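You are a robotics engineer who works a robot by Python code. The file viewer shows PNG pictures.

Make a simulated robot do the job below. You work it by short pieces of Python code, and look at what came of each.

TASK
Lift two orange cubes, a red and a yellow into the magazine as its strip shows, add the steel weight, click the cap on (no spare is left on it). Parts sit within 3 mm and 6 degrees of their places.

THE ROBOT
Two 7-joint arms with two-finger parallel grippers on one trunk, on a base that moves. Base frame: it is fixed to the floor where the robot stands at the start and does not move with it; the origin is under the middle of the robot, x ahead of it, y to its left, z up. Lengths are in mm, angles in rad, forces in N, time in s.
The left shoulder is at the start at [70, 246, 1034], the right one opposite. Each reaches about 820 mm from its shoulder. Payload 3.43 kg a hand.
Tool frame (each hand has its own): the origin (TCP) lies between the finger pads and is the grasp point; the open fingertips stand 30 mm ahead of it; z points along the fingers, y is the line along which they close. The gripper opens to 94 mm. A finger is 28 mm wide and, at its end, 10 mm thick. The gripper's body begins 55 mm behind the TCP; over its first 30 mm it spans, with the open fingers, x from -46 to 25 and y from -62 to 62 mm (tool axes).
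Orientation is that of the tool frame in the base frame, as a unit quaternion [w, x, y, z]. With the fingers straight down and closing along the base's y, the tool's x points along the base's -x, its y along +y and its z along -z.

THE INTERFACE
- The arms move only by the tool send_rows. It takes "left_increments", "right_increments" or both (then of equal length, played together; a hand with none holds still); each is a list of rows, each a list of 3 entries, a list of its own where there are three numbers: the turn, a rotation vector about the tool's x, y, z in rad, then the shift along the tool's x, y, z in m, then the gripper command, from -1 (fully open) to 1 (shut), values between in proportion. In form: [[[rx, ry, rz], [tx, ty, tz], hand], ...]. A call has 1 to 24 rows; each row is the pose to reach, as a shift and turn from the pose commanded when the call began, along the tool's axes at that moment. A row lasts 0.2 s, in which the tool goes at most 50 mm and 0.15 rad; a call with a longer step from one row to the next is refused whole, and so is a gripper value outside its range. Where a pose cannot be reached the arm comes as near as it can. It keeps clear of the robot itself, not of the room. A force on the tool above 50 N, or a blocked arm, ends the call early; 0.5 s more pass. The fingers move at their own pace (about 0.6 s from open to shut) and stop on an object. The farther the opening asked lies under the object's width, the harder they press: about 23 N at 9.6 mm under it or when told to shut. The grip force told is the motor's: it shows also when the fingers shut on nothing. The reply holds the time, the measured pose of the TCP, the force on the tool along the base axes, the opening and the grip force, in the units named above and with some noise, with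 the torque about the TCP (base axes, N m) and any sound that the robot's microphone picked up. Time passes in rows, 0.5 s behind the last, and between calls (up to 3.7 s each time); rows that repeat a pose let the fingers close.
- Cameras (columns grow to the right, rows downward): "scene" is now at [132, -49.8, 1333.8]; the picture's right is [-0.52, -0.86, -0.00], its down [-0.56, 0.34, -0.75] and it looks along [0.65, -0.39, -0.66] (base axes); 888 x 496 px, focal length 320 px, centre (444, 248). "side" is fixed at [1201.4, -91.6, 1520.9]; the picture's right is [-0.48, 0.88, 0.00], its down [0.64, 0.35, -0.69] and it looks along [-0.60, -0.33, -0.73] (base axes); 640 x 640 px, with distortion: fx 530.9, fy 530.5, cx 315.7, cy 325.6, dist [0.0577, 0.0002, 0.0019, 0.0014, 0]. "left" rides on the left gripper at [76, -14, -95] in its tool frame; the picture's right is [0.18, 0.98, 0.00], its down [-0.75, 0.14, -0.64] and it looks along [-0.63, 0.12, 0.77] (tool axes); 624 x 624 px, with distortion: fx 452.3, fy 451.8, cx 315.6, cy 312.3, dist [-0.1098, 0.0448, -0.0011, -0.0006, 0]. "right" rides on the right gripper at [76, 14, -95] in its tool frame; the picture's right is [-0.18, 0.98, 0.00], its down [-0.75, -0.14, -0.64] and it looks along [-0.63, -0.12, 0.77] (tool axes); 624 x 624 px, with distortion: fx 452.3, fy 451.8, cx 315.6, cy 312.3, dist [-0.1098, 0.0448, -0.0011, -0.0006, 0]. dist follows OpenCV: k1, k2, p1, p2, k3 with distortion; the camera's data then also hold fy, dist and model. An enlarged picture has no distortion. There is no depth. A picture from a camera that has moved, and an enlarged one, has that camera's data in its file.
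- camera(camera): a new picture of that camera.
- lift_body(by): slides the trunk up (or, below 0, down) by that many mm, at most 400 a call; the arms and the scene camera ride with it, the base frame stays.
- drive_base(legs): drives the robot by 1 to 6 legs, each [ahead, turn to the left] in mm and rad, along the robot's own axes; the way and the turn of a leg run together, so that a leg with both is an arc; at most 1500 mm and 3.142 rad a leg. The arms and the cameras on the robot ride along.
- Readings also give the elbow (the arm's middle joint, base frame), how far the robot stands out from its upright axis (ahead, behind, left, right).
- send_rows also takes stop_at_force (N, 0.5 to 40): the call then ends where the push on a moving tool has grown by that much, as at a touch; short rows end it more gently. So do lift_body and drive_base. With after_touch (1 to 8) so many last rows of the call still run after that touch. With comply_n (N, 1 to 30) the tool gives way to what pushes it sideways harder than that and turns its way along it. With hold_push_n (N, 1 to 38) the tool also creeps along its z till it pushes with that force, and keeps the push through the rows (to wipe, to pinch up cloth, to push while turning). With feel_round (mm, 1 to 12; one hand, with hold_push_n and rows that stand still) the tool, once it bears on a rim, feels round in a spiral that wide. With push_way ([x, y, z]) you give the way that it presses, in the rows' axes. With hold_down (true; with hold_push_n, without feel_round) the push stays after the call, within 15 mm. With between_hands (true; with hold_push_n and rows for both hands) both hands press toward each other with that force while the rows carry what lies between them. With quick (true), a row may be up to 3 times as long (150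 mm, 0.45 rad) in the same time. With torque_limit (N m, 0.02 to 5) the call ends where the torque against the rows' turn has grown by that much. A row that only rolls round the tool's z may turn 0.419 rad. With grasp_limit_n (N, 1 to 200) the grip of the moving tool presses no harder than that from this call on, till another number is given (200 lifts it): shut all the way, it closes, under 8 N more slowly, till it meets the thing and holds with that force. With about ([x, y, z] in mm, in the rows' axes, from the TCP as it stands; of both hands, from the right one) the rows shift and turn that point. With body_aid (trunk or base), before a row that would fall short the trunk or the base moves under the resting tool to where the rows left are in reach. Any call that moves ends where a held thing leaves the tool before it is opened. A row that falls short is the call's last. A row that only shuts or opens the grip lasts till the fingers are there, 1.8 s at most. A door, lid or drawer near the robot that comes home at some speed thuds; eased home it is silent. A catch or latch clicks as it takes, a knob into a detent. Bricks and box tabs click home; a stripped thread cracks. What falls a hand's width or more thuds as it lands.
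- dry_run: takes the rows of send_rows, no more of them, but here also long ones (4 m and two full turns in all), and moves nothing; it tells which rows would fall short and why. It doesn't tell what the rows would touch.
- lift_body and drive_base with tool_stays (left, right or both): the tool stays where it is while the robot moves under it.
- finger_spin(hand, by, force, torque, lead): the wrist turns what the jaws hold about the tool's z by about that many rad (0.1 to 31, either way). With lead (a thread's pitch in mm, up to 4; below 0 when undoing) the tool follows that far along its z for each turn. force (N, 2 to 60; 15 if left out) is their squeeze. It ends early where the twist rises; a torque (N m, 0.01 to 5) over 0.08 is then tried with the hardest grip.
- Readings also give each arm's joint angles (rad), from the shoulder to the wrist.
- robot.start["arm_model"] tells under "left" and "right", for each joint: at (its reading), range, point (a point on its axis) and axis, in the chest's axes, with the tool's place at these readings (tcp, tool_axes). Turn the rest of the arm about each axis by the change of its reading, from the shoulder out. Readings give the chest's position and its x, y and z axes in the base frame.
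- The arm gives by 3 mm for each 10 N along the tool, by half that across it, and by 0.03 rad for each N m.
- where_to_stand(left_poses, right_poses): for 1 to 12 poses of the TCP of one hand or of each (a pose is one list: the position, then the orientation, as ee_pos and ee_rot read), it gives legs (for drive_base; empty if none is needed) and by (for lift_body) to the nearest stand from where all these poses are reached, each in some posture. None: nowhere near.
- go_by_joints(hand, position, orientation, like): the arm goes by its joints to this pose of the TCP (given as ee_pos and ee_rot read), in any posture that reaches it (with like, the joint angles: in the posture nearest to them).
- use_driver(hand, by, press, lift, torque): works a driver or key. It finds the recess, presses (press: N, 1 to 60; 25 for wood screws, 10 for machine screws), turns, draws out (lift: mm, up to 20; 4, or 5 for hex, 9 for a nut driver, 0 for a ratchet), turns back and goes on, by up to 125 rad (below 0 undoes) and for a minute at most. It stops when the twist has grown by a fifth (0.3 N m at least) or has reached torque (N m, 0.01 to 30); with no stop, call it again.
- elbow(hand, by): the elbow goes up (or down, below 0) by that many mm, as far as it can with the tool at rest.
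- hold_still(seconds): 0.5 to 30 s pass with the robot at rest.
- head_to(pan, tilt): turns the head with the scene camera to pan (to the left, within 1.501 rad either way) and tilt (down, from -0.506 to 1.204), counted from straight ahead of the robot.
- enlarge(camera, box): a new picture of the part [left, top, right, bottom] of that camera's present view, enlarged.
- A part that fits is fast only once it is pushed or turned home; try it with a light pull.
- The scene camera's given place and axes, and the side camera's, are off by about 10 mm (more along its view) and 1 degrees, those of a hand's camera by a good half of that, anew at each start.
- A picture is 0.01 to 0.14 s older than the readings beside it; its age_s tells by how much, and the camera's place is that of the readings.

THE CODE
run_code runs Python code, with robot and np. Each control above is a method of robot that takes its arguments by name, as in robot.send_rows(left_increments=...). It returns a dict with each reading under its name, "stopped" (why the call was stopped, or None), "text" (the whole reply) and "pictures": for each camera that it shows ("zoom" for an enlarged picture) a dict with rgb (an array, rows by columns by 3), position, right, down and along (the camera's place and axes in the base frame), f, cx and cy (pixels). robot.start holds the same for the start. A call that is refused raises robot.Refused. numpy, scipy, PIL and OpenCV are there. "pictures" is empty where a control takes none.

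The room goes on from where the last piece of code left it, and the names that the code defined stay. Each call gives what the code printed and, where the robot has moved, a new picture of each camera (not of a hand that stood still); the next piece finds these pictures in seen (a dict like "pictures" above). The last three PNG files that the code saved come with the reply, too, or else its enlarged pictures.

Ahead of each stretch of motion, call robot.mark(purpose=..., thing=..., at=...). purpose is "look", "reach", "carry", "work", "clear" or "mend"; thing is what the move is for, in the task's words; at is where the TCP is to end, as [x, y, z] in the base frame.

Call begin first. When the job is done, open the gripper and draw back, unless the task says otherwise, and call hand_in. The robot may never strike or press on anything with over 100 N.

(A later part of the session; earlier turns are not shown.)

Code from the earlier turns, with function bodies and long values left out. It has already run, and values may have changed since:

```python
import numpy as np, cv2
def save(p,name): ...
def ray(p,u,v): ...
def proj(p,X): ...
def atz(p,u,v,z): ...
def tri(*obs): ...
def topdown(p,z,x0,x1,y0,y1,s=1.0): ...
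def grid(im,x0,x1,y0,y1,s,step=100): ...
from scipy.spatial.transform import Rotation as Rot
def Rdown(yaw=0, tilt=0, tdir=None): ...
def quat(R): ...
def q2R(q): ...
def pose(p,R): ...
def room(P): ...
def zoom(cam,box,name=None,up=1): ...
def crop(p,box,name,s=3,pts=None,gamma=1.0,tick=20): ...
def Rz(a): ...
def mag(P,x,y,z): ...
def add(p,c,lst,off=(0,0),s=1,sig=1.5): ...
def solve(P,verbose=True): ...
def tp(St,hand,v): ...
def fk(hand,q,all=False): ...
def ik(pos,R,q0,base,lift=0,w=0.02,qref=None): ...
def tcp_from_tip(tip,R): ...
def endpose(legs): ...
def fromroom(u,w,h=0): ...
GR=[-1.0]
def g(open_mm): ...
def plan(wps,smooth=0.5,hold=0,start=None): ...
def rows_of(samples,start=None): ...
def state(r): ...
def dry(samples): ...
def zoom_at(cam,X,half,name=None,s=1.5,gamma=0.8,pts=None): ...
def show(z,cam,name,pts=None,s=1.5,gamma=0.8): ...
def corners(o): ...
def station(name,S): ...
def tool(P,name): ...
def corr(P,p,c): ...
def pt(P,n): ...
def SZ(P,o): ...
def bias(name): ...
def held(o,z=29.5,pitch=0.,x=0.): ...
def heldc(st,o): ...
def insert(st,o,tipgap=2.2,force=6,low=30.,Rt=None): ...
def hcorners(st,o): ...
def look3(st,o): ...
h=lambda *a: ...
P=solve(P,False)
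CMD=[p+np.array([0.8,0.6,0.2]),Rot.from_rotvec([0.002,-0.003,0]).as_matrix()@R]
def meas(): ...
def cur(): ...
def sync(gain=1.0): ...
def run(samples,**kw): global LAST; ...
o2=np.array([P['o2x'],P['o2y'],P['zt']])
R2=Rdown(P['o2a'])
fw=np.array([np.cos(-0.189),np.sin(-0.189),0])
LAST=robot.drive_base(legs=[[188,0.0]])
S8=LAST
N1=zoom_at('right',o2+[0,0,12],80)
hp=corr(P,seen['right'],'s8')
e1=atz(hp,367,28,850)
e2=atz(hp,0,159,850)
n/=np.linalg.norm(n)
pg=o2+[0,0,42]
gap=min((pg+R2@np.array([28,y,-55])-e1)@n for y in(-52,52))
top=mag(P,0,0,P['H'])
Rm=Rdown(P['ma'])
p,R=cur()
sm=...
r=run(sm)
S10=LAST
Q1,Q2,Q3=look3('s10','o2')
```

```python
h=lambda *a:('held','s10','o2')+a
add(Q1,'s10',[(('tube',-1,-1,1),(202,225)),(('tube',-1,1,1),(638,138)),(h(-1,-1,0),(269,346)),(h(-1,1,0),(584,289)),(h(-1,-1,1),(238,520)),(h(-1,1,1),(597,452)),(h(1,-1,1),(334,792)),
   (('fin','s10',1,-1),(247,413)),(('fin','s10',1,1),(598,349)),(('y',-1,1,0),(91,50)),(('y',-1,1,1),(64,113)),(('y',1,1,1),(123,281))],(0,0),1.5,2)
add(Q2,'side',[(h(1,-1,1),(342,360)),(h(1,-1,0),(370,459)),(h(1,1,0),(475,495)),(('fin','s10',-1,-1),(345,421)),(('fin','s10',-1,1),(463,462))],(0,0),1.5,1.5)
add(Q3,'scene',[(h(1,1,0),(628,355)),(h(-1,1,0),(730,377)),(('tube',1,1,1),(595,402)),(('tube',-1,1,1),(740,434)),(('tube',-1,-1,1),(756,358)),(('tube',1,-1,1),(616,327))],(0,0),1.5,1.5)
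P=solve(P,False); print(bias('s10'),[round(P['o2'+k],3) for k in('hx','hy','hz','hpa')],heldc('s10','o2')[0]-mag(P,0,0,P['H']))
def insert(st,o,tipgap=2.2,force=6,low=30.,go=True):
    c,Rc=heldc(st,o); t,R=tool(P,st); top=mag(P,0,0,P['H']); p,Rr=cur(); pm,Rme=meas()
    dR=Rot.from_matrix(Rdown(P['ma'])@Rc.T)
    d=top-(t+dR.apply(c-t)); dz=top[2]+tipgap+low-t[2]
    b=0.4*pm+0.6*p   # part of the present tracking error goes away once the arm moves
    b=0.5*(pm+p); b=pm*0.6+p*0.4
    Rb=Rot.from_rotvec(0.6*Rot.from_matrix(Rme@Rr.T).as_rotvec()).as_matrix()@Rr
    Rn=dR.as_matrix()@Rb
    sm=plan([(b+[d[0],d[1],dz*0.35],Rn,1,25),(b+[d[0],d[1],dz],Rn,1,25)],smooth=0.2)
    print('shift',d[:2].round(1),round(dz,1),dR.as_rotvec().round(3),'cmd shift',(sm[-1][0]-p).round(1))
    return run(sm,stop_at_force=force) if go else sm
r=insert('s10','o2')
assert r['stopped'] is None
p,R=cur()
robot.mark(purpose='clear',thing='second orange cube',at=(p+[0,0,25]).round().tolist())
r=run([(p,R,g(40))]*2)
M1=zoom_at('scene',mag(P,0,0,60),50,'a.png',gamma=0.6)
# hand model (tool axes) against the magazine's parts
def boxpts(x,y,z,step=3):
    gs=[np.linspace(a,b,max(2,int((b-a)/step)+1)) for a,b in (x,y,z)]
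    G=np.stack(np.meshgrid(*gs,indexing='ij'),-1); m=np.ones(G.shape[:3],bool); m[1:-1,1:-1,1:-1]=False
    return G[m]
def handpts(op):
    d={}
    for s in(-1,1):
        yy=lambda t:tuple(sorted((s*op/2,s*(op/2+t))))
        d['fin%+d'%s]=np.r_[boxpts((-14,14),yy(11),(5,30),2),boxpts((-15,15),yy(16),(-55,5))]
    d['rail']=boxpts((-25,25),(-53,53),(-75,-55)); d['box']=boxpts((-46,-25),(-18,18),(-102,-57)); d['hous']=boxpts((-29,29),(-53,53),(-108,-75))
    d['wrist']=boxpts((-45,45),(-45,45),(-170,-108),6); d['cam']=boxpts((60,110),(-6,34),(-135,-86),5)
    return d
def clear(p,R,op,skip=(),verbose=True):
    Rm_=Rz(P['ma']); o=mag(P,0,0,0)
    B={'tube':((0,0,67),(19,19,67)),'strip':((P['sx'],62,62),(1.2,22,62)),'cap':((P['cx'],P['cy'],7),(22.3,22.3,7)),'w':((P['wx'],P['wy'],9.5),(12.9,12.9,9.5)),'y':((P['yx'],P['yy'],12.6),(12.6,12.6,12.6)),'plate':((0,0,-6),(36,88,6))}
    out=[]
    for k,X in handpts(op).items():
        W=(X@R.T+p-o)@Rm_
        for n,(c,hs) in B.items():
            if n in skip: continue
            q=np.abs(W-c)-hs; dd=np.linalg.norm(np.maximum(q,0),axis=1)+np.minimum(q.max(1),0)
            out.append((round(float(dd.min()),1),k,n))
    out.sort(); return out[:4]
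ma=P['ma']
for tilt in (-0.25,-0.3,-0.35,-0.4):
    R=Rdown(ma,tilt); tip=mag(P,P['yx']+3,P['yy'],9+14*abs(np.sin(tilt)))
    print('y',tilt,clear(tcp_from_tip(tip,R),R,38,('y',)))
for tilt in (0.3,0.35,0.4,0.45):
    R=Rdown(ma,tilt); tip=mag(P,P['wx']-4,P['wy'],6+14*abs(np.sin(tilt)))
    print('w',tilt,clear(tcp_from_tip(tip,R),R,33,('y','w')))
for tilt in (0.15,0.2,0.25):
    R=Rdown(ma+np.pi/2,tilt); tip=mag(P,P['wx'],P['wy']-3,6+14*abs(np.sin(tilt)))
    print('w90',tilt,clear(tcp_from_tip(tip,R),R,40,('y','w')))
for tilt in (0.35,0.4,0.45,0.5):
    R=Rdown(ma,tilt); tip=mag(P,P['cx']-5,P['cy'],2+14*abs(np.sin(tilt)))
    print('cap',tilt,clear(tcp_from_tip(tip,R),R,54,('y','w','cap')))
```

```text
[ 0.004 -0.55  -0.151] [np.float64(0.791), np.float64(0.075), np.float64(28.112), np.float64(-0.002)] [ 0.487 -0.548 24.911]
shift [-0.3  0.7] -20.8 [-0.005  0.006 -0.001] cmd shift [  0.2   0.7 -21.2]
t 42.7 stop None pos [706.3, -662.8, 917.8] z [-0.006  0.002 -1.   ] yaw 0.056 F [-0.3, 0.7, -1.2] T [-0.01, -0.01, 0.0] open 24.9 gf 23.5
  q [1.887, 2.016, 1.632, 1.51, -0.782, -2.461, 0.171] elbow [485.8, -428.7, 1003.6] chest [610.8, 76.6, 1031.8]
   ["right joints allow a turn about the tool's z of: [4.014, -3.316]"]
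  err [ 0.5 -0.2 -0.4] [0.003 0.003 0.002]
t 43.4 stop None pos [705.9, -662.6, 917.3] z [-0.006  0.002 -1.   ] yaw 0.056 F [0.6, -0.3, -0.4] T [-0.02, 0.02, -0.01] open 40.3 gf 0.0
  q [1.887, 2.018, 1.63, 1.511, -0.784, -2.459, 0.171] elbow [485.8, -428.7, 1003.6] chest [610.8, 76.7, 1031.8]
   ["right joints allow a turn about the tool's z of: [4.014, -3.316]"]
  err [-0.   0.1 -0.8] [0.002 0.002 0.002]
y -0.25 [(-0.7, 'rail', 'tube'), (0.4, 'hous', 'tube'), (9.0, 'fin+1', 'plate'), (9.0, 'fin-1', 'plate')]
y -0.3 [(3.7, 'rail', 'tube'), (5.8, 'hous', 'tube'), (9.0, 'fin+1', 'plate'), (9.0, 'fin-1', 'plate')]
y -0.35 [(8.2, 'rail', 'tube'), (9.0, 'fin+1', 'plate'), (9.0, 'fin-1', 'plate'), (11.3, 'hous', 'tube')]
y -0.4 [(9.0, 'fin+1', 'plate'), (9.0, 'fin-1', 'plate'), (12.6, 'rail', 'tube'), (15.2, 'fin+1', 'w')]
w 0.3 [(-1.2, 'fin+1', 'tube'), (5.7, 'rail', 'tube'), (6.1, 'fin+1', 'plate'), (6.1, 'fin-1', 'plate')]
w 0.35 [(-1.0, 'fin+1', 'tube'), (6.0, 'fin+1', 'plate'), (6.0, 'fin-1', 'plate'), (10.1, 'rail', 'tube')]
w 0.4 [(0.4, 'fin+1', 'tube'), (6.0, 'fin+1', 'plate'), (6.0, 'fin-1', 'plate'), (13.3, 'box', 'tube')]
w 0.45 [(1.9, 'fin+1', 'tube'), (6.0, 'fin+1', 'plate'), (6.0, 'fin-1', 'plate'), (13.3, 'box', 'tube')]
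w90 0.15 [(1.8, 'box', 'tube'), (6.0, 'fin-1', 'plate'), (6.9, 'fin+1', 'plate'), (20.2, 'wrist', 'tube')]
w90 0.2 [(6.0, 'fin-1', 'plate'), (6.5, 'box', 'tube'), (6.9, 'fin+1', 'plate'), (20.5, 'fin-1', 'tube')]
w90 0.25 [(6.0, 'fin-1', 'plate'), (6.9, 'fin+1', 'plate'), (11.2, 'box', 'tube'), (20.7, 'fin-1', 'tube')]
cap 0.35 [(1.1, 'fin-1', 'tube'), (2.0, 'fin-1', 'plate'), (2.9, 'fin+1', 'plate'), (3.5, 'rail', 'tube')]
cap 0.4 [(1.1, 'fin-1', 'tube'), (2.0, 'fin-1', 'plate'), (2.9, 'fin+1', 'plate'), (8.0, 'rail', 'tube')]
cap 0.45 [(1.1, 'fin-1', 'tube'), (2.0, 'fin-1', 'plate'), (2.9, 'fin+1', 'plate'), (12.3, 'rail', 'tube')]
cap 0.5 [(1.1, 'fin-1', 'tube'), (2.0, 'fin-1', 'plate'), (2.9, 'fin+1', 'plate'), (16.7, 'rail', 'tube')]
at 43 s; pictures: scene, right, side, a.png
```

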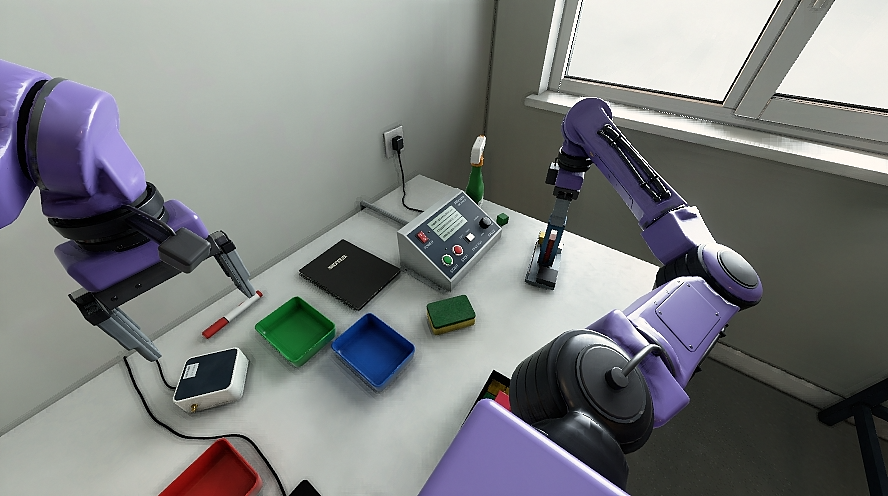

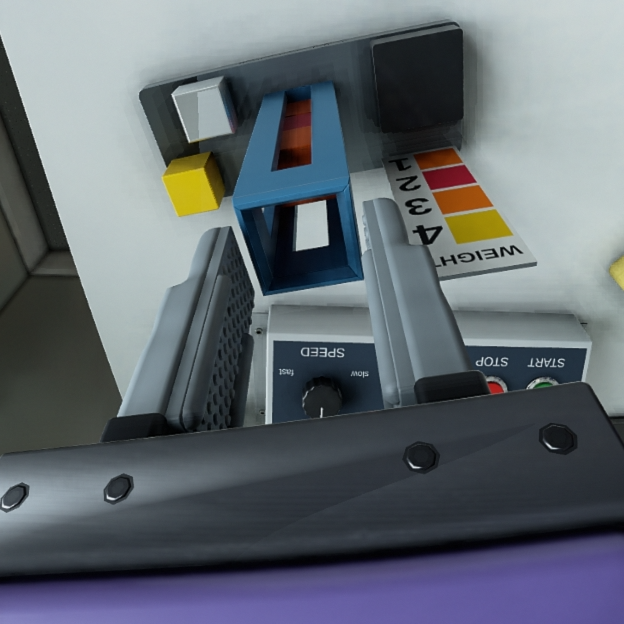

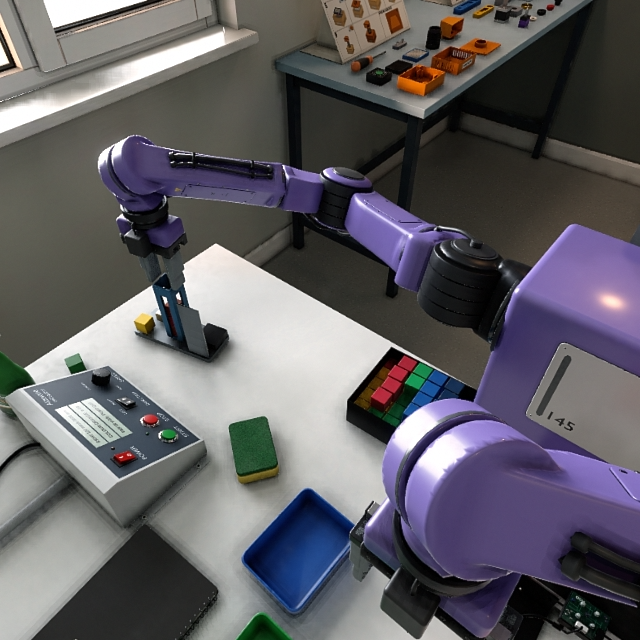

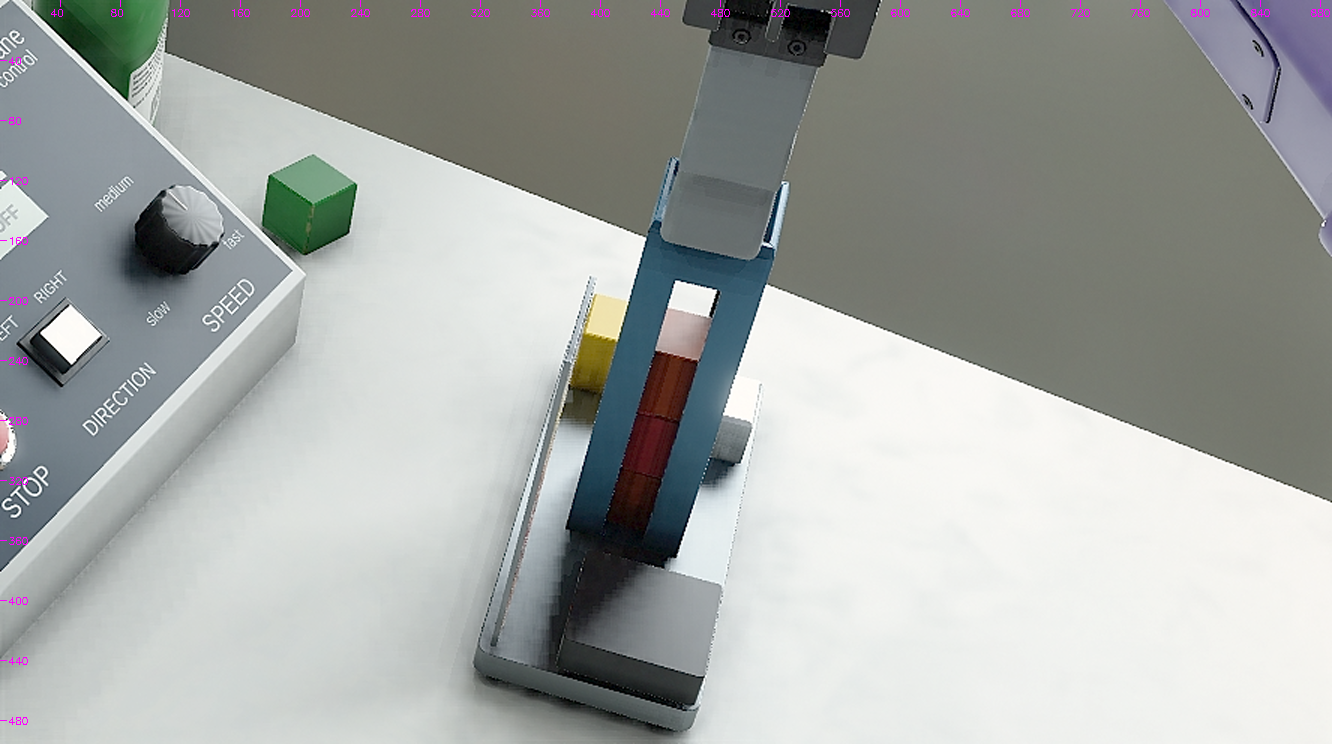

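```python
def pathclear(sm,skip=(),op=None):
    worst=[]; p0,R0=cur(); g0=GR[0]
    for p,R,gr in sm:
        for f in (0.5,1.0):
            pp=p0+(p-p0)*f; RR=R0@Rot.from_rotvec(f*Rot.from_matrix(R0.T@R).as_rotvec()).as_matrix()
            c=clear(pp,RR,op or max(25,47*(1-gr)),skip)[0]; worst.append(c)
        p0,R0=p,R
    print('clearance',[w[0] for w in worst[1::2]],min(worst))
ma=P['ma']; ty=-0.36; Ry=Rdown(ma,ty)
tipy=mag(P,P['yx']+3,P['yy'],9+14*abs(np.sin(ty))); pgy=tcp_from_tip(tipy,Ry)
p,R=cur()
sm=plan([(p+[0,0,22],R,g(42),110),(mag(P,42,-52,175),Rdown(ma,-0.27),g(42),170),(pgy-Ry[:,2]*85+[0,-2,0],Ry,g(42),170),(pgy-Ry[:,2]*42,Ry,g(42),120)])
pathclear(sm); dry(sm)
full=sm+plan([(pgy,Ry,g(40),100)],start=sm[-1][:2]); dry(full)
hov=tcp_from_tip(mag(P,3,0,P['H']+28),Ry); dry([(hov,Ry,1.0)])
```

```text
clearance [5.8, 12.2, 16.5, 14.0, 4.0, 17.1, 22.3, 21.8, 19.4, 18.3] (3.8, 'fin-1', 'tube')
10 every row is in reach
15 every row is in reach
1 every row is in reach
at 43 s; pictures: scene, side
```

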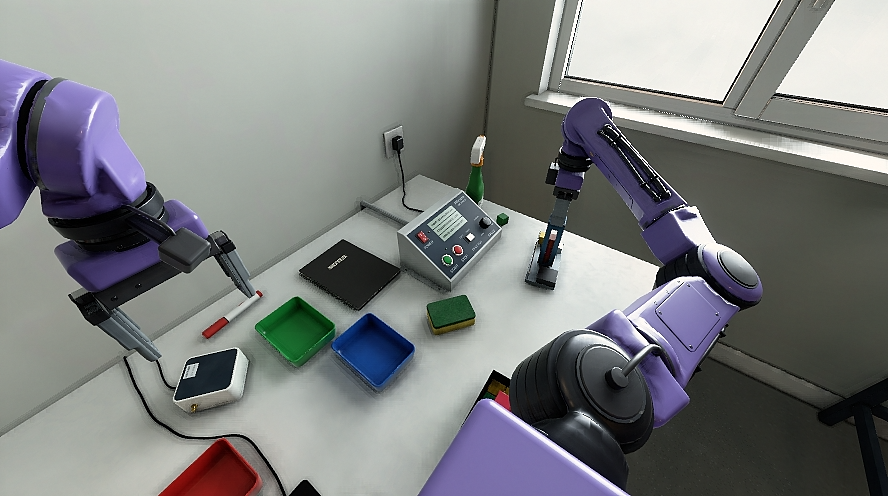

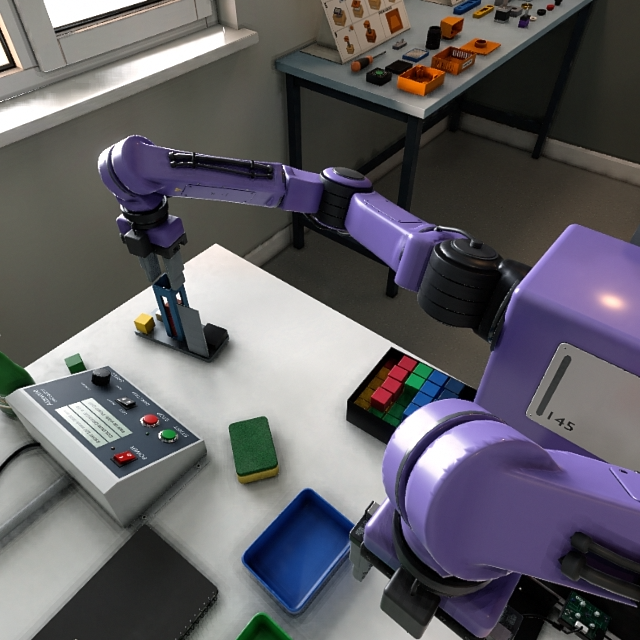

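```python
sm=plan([(p+[0,0,24],R,g(42),110),(mag(P,52,-66,180),Rdown(ma,-0.3),g(42),170),(pgy-Ry[:,2]*85+[0,-2,0],Ry,g(42),170),(pgy-Ry[:,2]*42,Ry,g(42),120)])
pathclear(sm)
assert min(clear(a,b,42)[0][0] for a,b,_ in sm[2:])>10
robot.mark(purpose='reach',thing='yellow cube',at=pgy.round().tolist())
r=run(sm); S11=LAST; station('s11',S11)
fins=lambda st:[pt(P,('fin',st,a,b)) for a in(-1,1) for b in(-1,1)]
T1=zoom_at('right',mag(P,P['yx'],P['yy'],25),110); show(T1,'s11','a.png',corners('y')+corners('w')+fins('s11'))
T2=zoom_at('scene',mag(P,20,-50,90),60,'b.png',pts=corners('y')+corners('tube')+fins('s11'))
```

```text
clearance [6.2, 14.1, 20.2, 20.7, 14.9, 22.4, 24.3, 22.1, 19.6, 18.3] (4.0, 'fin-1', 'tube')
t 45.9 stop None pos [756.4, -731.3, 831.7] z [-0.354 -0.02  -0.935] yaw 0.057 F [0.3, 0.8, 0.0] T [-0.02, 0.03, 0.0] open 42.1 gf 0.0
  q [1.602, 1.566, 1.464, 0.969, -1.04, -2.175, -0.099] elbow [607.1, -467.0, 1027.7] chest [610.9, 76.6, 1031.8]
   ["right joints allow a turn about the tool's z of: [2.967, -2.793]"]
  err [ 0.2 -1.3 -1.7] [ 0.     0.002 -0.002]
at 46 s; pictures: scene, right, side, a.png, b.png
```

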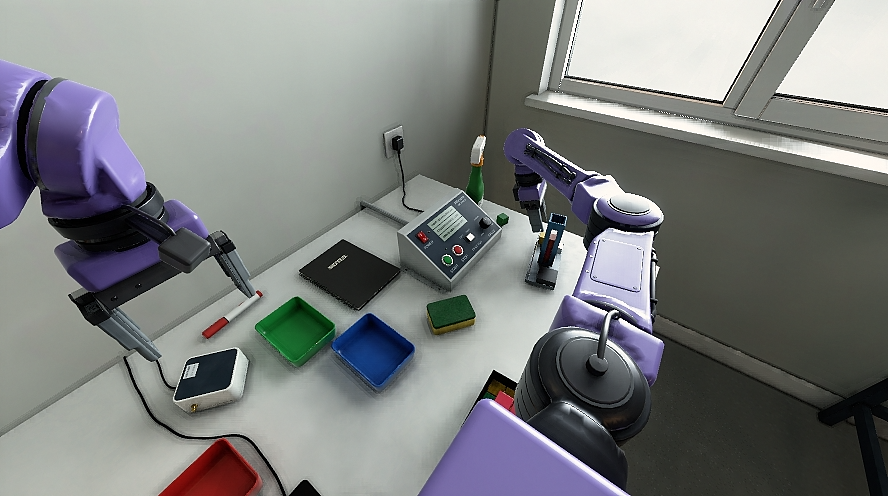

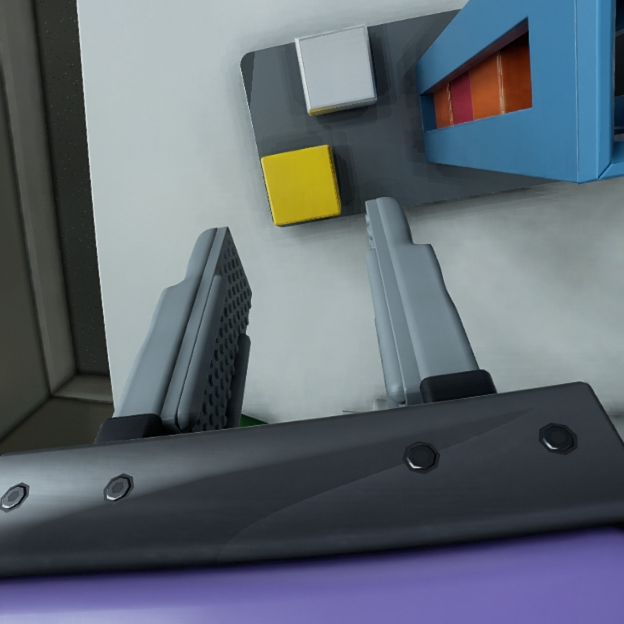

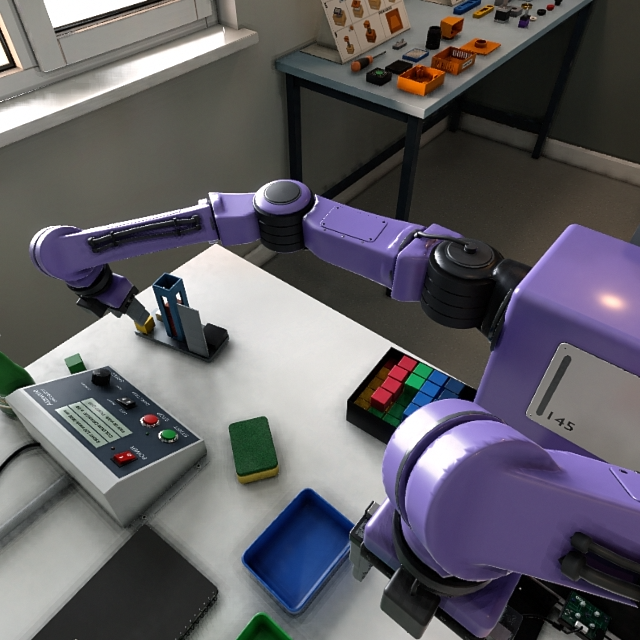

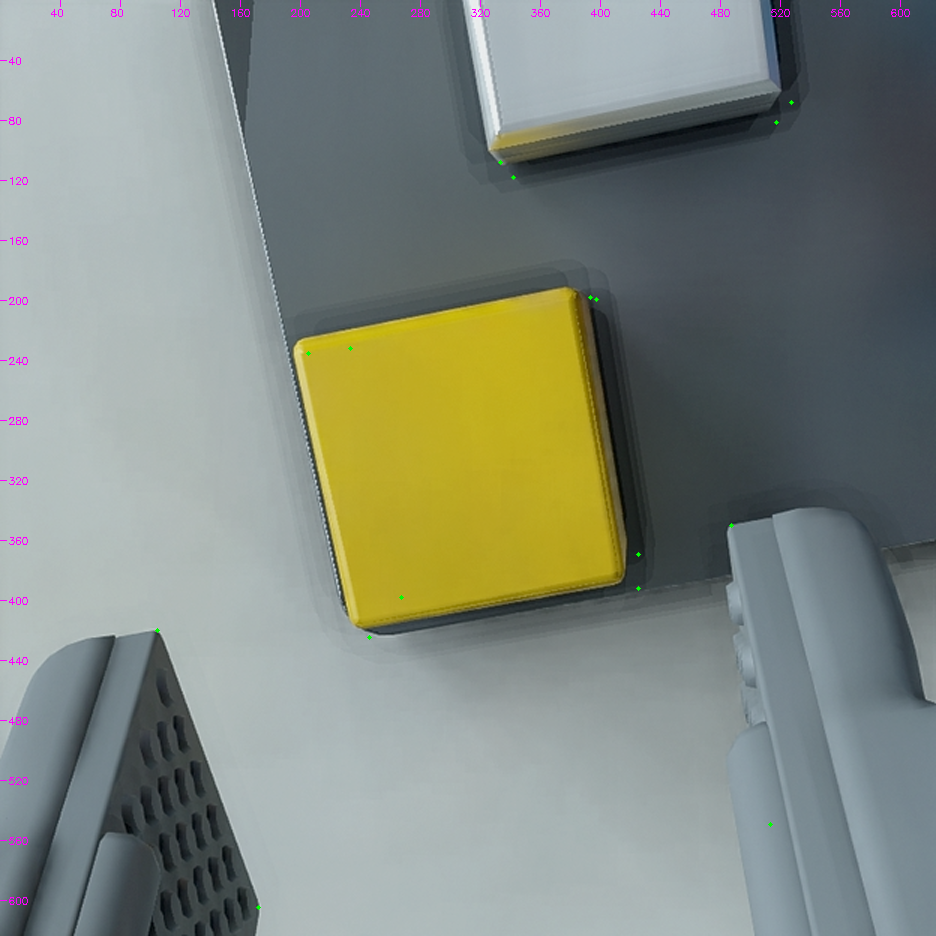

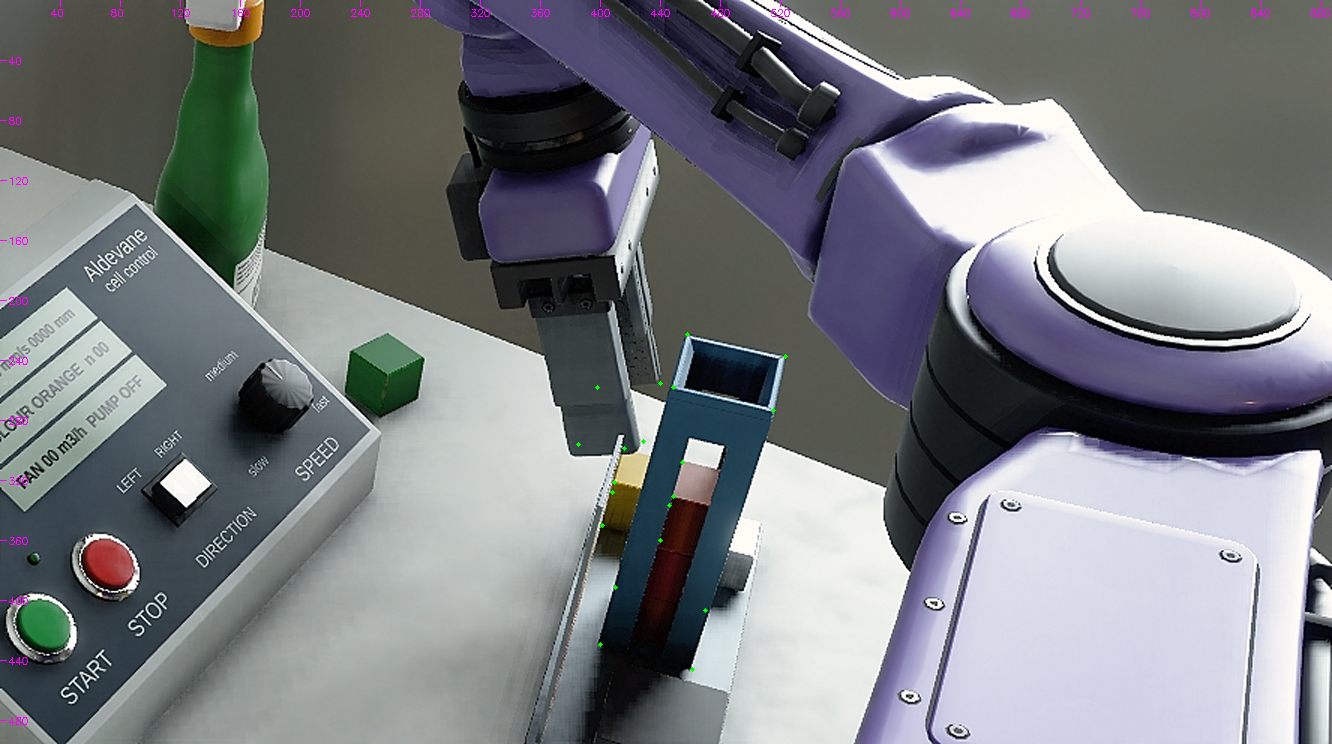

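```python
add(T1,'s11',[(('y',-1,-1,1),(293,341)),(('y',-1,1,1),(576,285)),(('y',1,1,1),(624,581)),(('y',1,-1,1),(351,628)),(('w',1,-1,1),(488,151)),(('w',1,1,1),(781,92)),(('fin','s11',1,-1),(158,630)),(('fin','s11',1,1),(729,526)),(('fin','s11',-1,-1),(259,907))],(0,0),1.5,2)
add(seen['right'],'s11',[(('w',-1,-1,1),(294,38)),(('w',-1,1,1),(367,24)),(('tube',1,-1,1),(599,179)),(('tube',1,-1,0),(428,162))],sig=1)
P=solve(P,False); print(bias('s11'),P['yx'],P['yy'],P['ya'],P['wx'],P['wy'],P['wa'],P['ww'])
Ry=Rdown(P['ma'],ty); tipy=mag(P,P['yx']+3,P['yy'],9+14*abs(np.sin(ty))); pgy=tcp_from_tip(tipy,Ry)
pm,_=meas(); p,_=cur(); tgt=pgy-bias('s11')-0.6*(pm-p)
r=run(plan([(tgt,Ry,g(38),70)],smooth=0.4)+[(tgt,Ry,1.0)]*2); S12=LAST
assert 20<r['right_opening']<28 and r['stopped'] is None
# the cube's place in the hand, from the grasp
t,R=meas(); t=t+bias('s11'); cy=R.T@(mag(P,P['yx'],P['yy'],P['c']/2)-t); print(cy)
hp=Rot.from_matrix(R.T@Rdown(P['ma'])).as_rotvec(); print(hp)
held('y',cy[2],hp[1],cy[0])
top=mag(P,0,0,P['H']); hov=top+[0,0,12.6+15]-Ry@np.array([cy[0],0,cy[2]])
p,R=cur()
sm=plan([(p-Ry[:,2]*60+[0,0,10],Ry,1,150),(mag(P,50,-66,192),Ry,1,180),(hov+[4,-12,16],Ry,1,150),(hov,Ry,1,70)])
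pathclear(sm,('y',))
print([round(float(min(np.linalg.norm(np.maximum(np.abs((a+b@cy-mag(P,0,0,67))@Rz(P['ma']))-[31.6,31.6,79.6],0)),99))) for a,b,_ in sm])
robot.mark(purpose='carry',thing='yellow cube',at=(hov-[0,0,22]).round().tolist())
r=run(sm); S13=LAST; station('s13',S13)
U1,U2,U3=look3('s13','y')
```

```text
[ 0.754  1.024 -0.03 ] 18.368517957810138 -69.81368356281116 0.055668154264450556 -19.617535596662666 -50.15906309851281 0.05380177174855695 12.873091428629248
t 47.9 stop None pos [741.4, -731.2, 794.4] z [-0.354 -0.02  -0.935] yaw 0.059 F [-0.4, 0.4, 0.4] T [-0.02, -0.01, 0.0] open 25.2 gf 23.1
  q [1.548, 1.588, 1.388, 0.979, -1.061, -2.009, -0.185] elbow [602.7, -466.9, 1029.4] chest [610.8, 76.7, 1031.8]
   ["right joints allow a turn about the tool's z of: [3.142, -2.793]"]
  err [ 1.1  0.5 -0.5] [0.    0.002 0.001]
[ 3.216 -1.051 32.888]
[ 0.    -0.362  0.001]
clearance [10.2, 15.4, 25.0, 26.6, 26.2, 29.1, 35.5, 35.0, 31.1, 26.0, 23.7] (9.3, 'rail', 'tube')
[40, 40, 39, 39, 37, 29, 24, 25, 22, 17, 14]
t 51.0 stop None pos [719.1, -663.6, 943.3] z [-0.35  -0.018 -0.937] yaw 0.057 F [-0.3, 0.0, 0.0] T [-0.02, 0.04, -0.02] open 25.2 gf 23.5
  q [1.213, 1.868, 2.047, 1.429, -0.613, -2.656, 0.391] elbow [530.5, -448.0, 1071.0] chest [609.7, 76.1, 1037.2]
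   ["right joints allow a turn about the tool's z of: [3.665, -3.491]"]
  err [-0.7 -1.   0.5] [ 0.002 -0.002 -0.001]
at 51 s; pictures: scene, right, side, a.png, b.png, c.png
```

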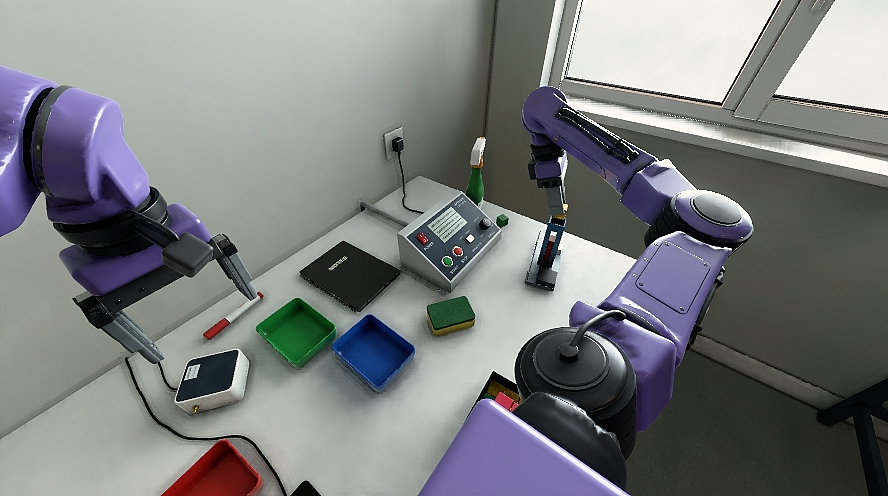

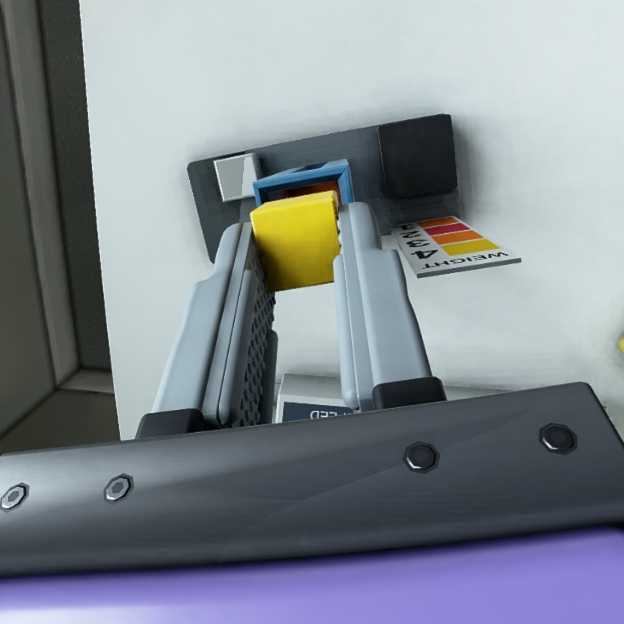

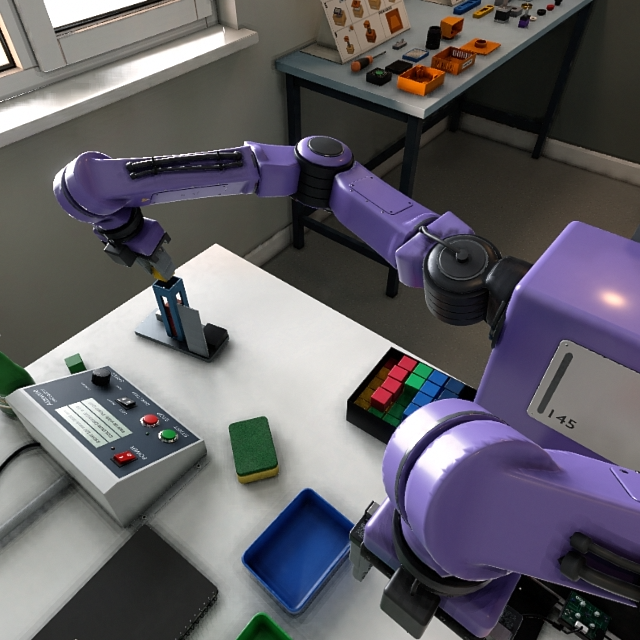

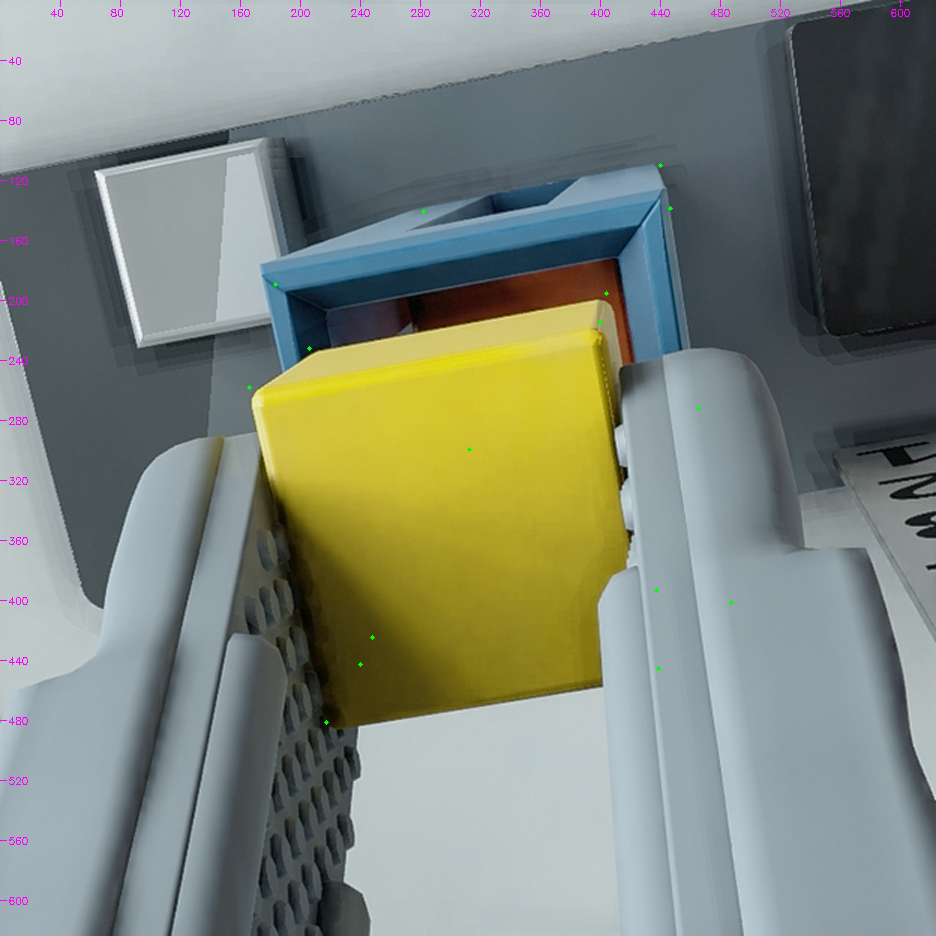

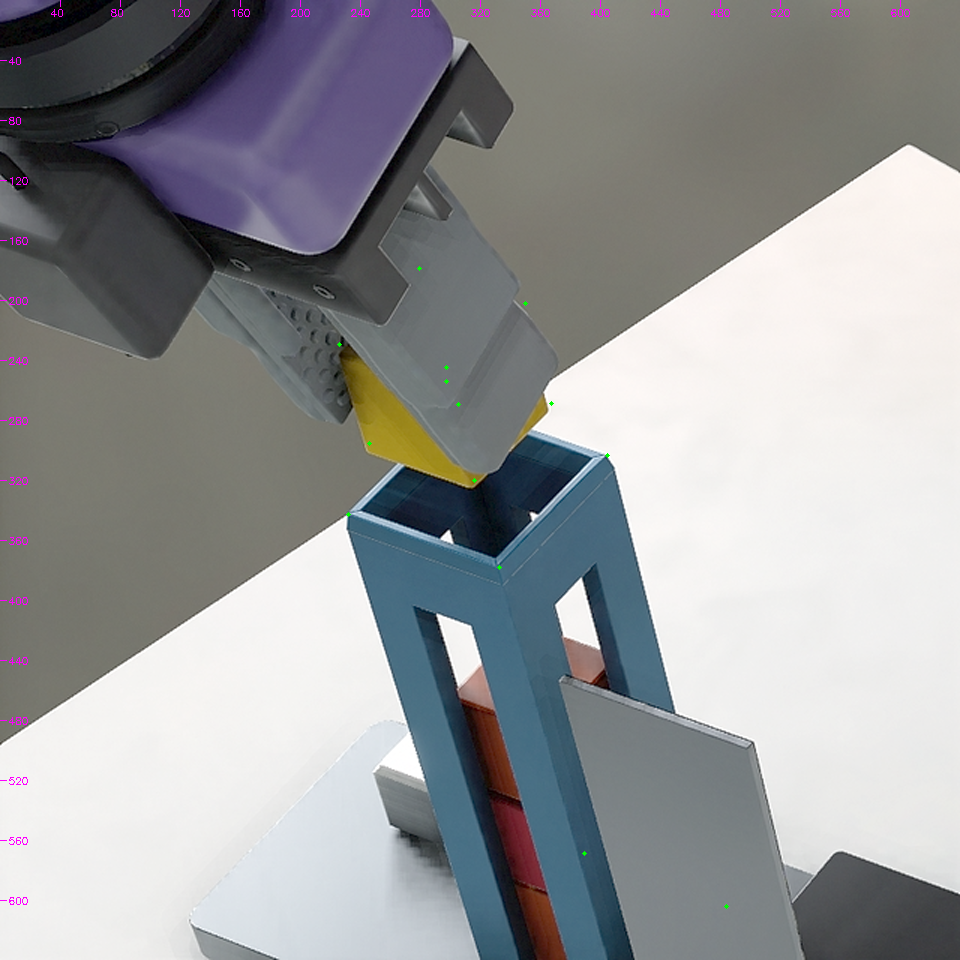

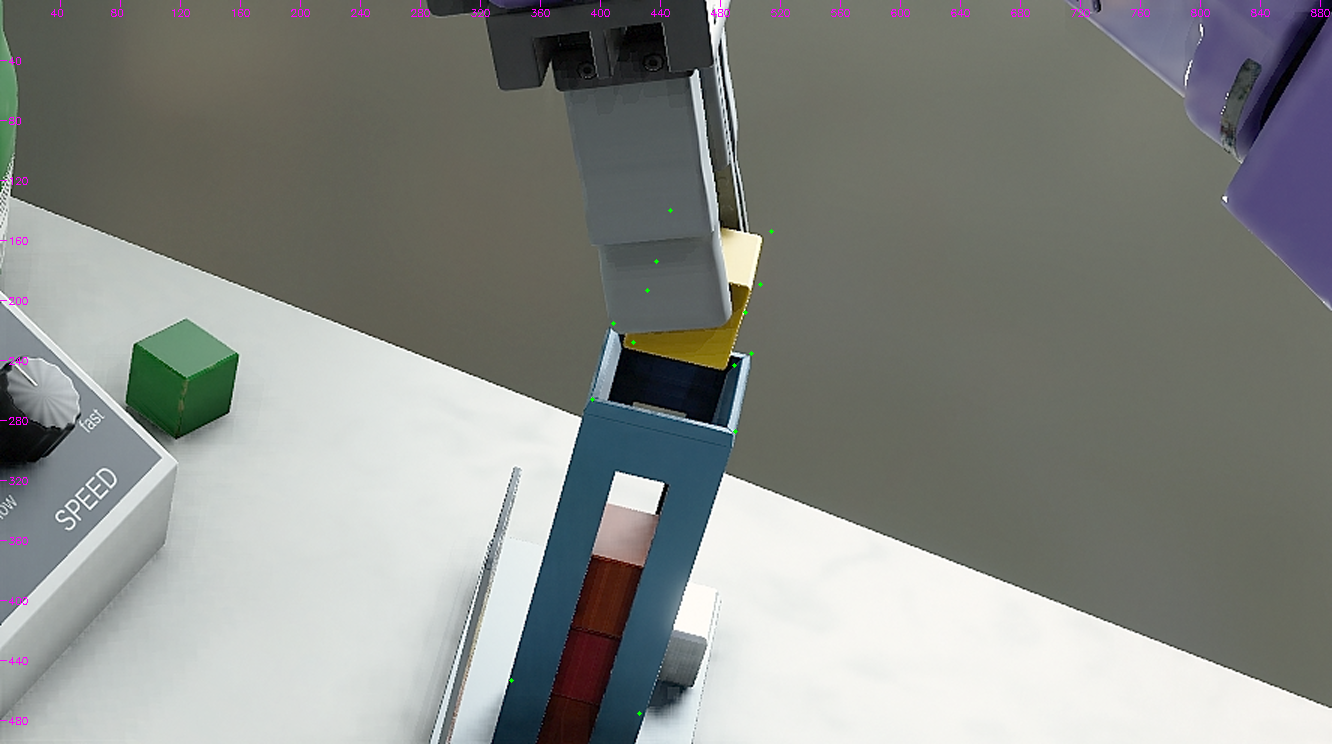

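```python
h=lambda *a:('held','s13','y')+a
add(U1,'s13',[(('tube',-1,-1,1),(270,279)),(('tube',-1,1,1),(660,201)),(h(-1,-1,0),(313,352)),(h(-1,1,0),(606,297)),(h(-1,-1,1),(251,394)),(h(-1,1,1),(600,327)),(h(1,-1,1),(329,730)),
   (('fin','s13',1,1),(619,367)),(('w',-1,-1,1),(94,171)),(('w',1,-1,1),(138,349)),(('w',-1,1,1),(269,138)),(('tube',-1,1,0),(655,163))],(0,0),1.5,2)
add(U2,'side',[(h(1,-1,0),(367,452)),(h(1,1,0),(473,489)),(h(-1,1,0),(549,410))],(0,0),1.5,1.5)
add(U3,'scene',[(h(1,1,0),(624,348)),(h(-1,1,0),(725,370)),(h(-1,1,1),(750,288)),(h(-1,-1,1),(762,236)),(('tube',1,1,1),(590,400)),(('tube',-1,1,1),(734,432)),(('tube',-1,-1,1),(750,355)),(('tube',1,-1,1),(611,325))],(0,0),1.5,1.5)
P=solve(P,False); print(bias('s13'),[round(P['y'+k],3) for k in('hx','hy','hz','hpa')],heldc('s13','y')[0]-mag(P,0,0,P['H']))
r=insert('s13','y',tipgap=1.8,low=33.0)
assert r['stopped'] is None
p,R=cur()
robot.mark(purpose='clear',thing='yellow cube',at=(p+[0,0,25]).round().tolist())
r=run([(p,R,g(42))]*2)
M1=zoom_at('scene',mag(P,0,0,80),50,'a.png',gamma=0.6)
ma=P['ma']; tw_=0.24; Rw=Rdown(ma+np.pi/2,tw_)
def wgrasp(): return tcp_from_tip(mag(P,P['wx'],P['wy']-3,7.3+14*np.sin(tw_)),Rw)
pgw=wgrasp(); p,R=cur()
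sm=plan([(p+[0,0,24],R,g(42),110),(mag(P,-8,-72,192),Rdown(ma+1.15,0.1),g(42),170),(pgw-Rw[:,2]*95+[0,-3,0],Rw,g(42),170),(pgw-Rw[:,2]*40,Rw,g(42),120)])
pathclear(sm,('y',)); print(clear(pgw,Rw,38,('y','w')))
dry(sm); dry([(sm[-1][0],Rw,0.),(pgw,Rw,0.)])
```

```text
[ 0.77   0.482 -0.271] [np.float64(2.363), np.float64(-0.054), np.float64(33.493), np.float64(-0.358)] [ 0.74  -0.431 26.891]
shift [-0.7  0.5] -22.6 [-0.003  0.     0.   ] cmd shift [ -1.    0.1 -22.4]
t 52.9 stop None pos [717.7, -662.8, 920.1] z [-0.35  -0.018 -0.937] yaw 0.057 F [0.8, 0.1, -0.6] T [-0.03, 0.02, 0.02] open 25.2 gf 22.3
  q [1.278, 1.871, 1.941, 1.447, -0.707, -2.546, 0.314] elbow [527.8, -449.6, 1062.4] chest [609.8, 76.2, 1037.2]
   ["right joints allow a turn about the tool's z of: [3.665, -3.491]"]
  err [-0.9 -0.  -0.4] [ 0.004 -0.001 -0.001]
t 53.6 stop None pos [717.7, -662.9, 919.7] z [-0.35  -0.018 -0.937] yaw 0.057 F [-0.5, 1.7, -0.6] T [-0.01, 0.0, 0.01] open 41.9 gf 0.1
  q [1.278, 1.871, 1.939, 1.447, -0.709, -2.545, 0.312] elbow [527.8, -449.6, 1062.4] chest [609.8, 76.2, 1037.2]
   ["right joints allow a turn about the tool's z of: [3.665, -3.491]"]
  err [-0.7 -0.1 -0.7] [ 0.003 -0.001 -0.   ]
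clearance [6.1, 15.0, 23.7, 26.2, 26.9, 27.4, 28.0, 28.4, 29.2, 30.5, 33.9, 35.7, 36.5, 41.1, 44.7, 41.2, 35.5, 26.3, 22.4] (4.0, 'fin+1', 'tube')
[(7.3, 'fin-1', 'plate'), (7.8, 'fin+1', 'plate'), (10.1, 'box', 'tube'), (20.5, 'fin-1', 'tube')]
19 every row is in reach
2 every row is in reach
at 54 s; pictures: scene, right, side, a.png
```

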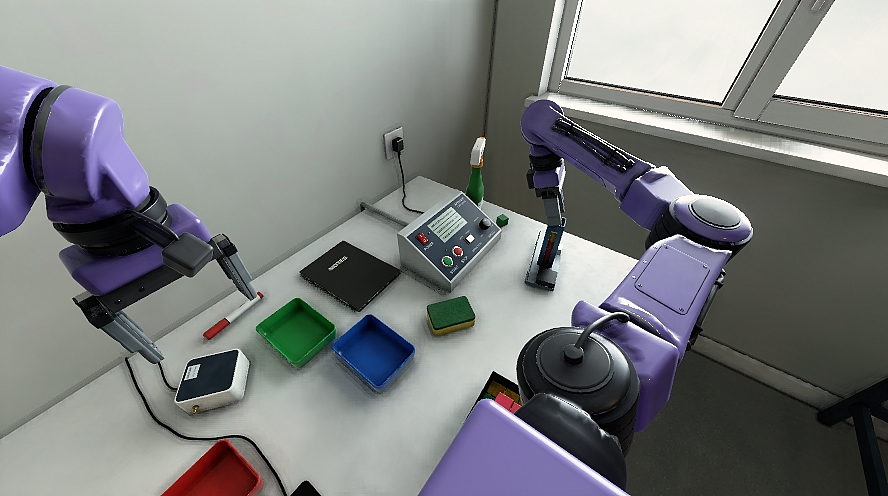

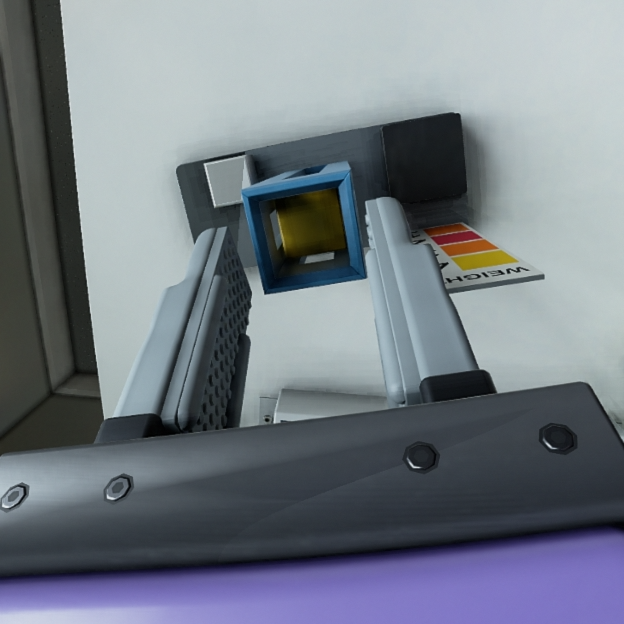

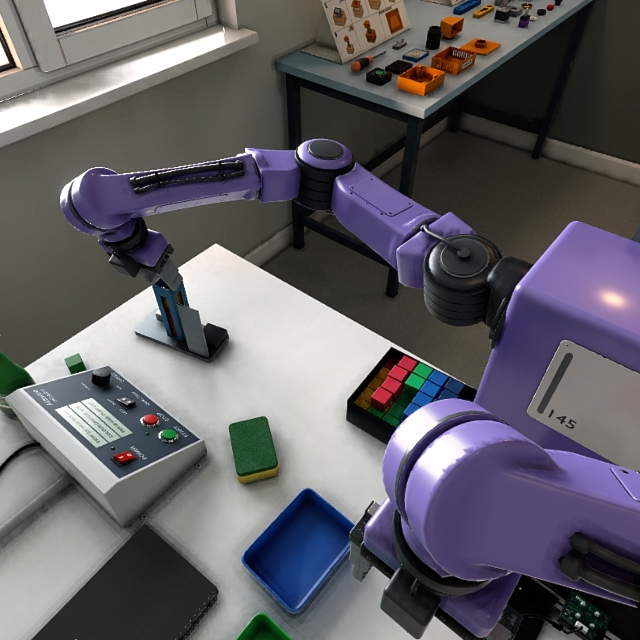

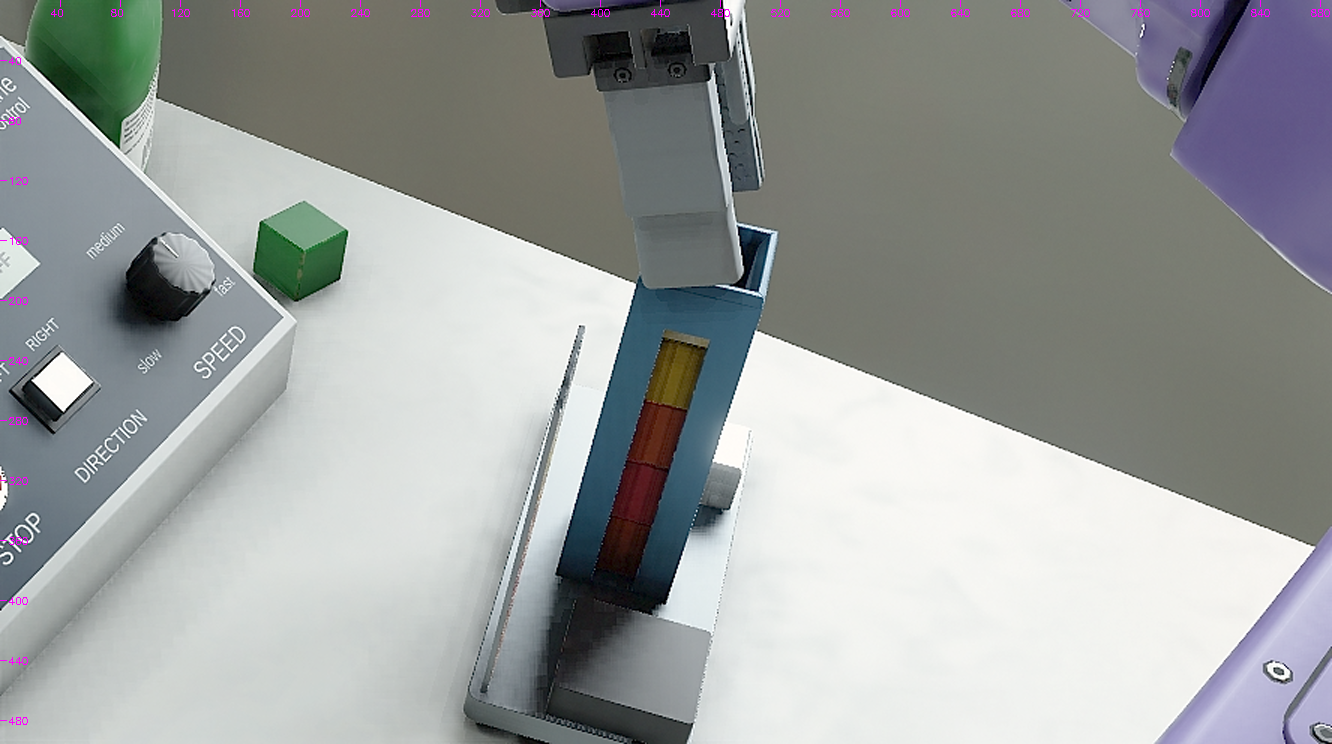

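```python
robot.mark(purpose='reach',thing='steel weight',at=pgw.round().tolist())
r=run(sm); S14=LAST; station('s14',S14)
V1=zoom_at('right',mag(P,P['wx'],P['wy'],19),110); show(V1,'s14','a.png',corners('w')+corners('tube')+fins('s14'))
V2=zoom_at('side',mag(P,-15,-50,70),60,'b.png',pts=corners('w')+corners('tube')+fins('s14'),gamma=0.6)
V3=zoom_at('scene',mag(P,-15,-50,80),50,'c.png',pts=corners('w')+corners('tube')+fins('s14'),gamma=0.6)
```

```text
t 58.0 stop None pos [689.9, -733.3, 830.2] z [-0.014  0.234 -0.972] yaw 1.628 F [0.1, -0.1, -0.7] T [0.04, 0.0, 0.0] open 41.9 gf 0.1
  q [1.651, 1.681, 1.424, 0.745, -0.684, -2.162, -1.993] elbow [574.3, -465.3, 1030.0] chest [609.6, 76.2, 1037.2]
   ["right joints allow a turn about the tool's z of: [5.061, -1.047]"]
  err [ 0.3  0.9 -0.5] [-0.003  0.    -0.003]
at 58 s; pictures: scene, right, side, a.png, b.png, c.png
```

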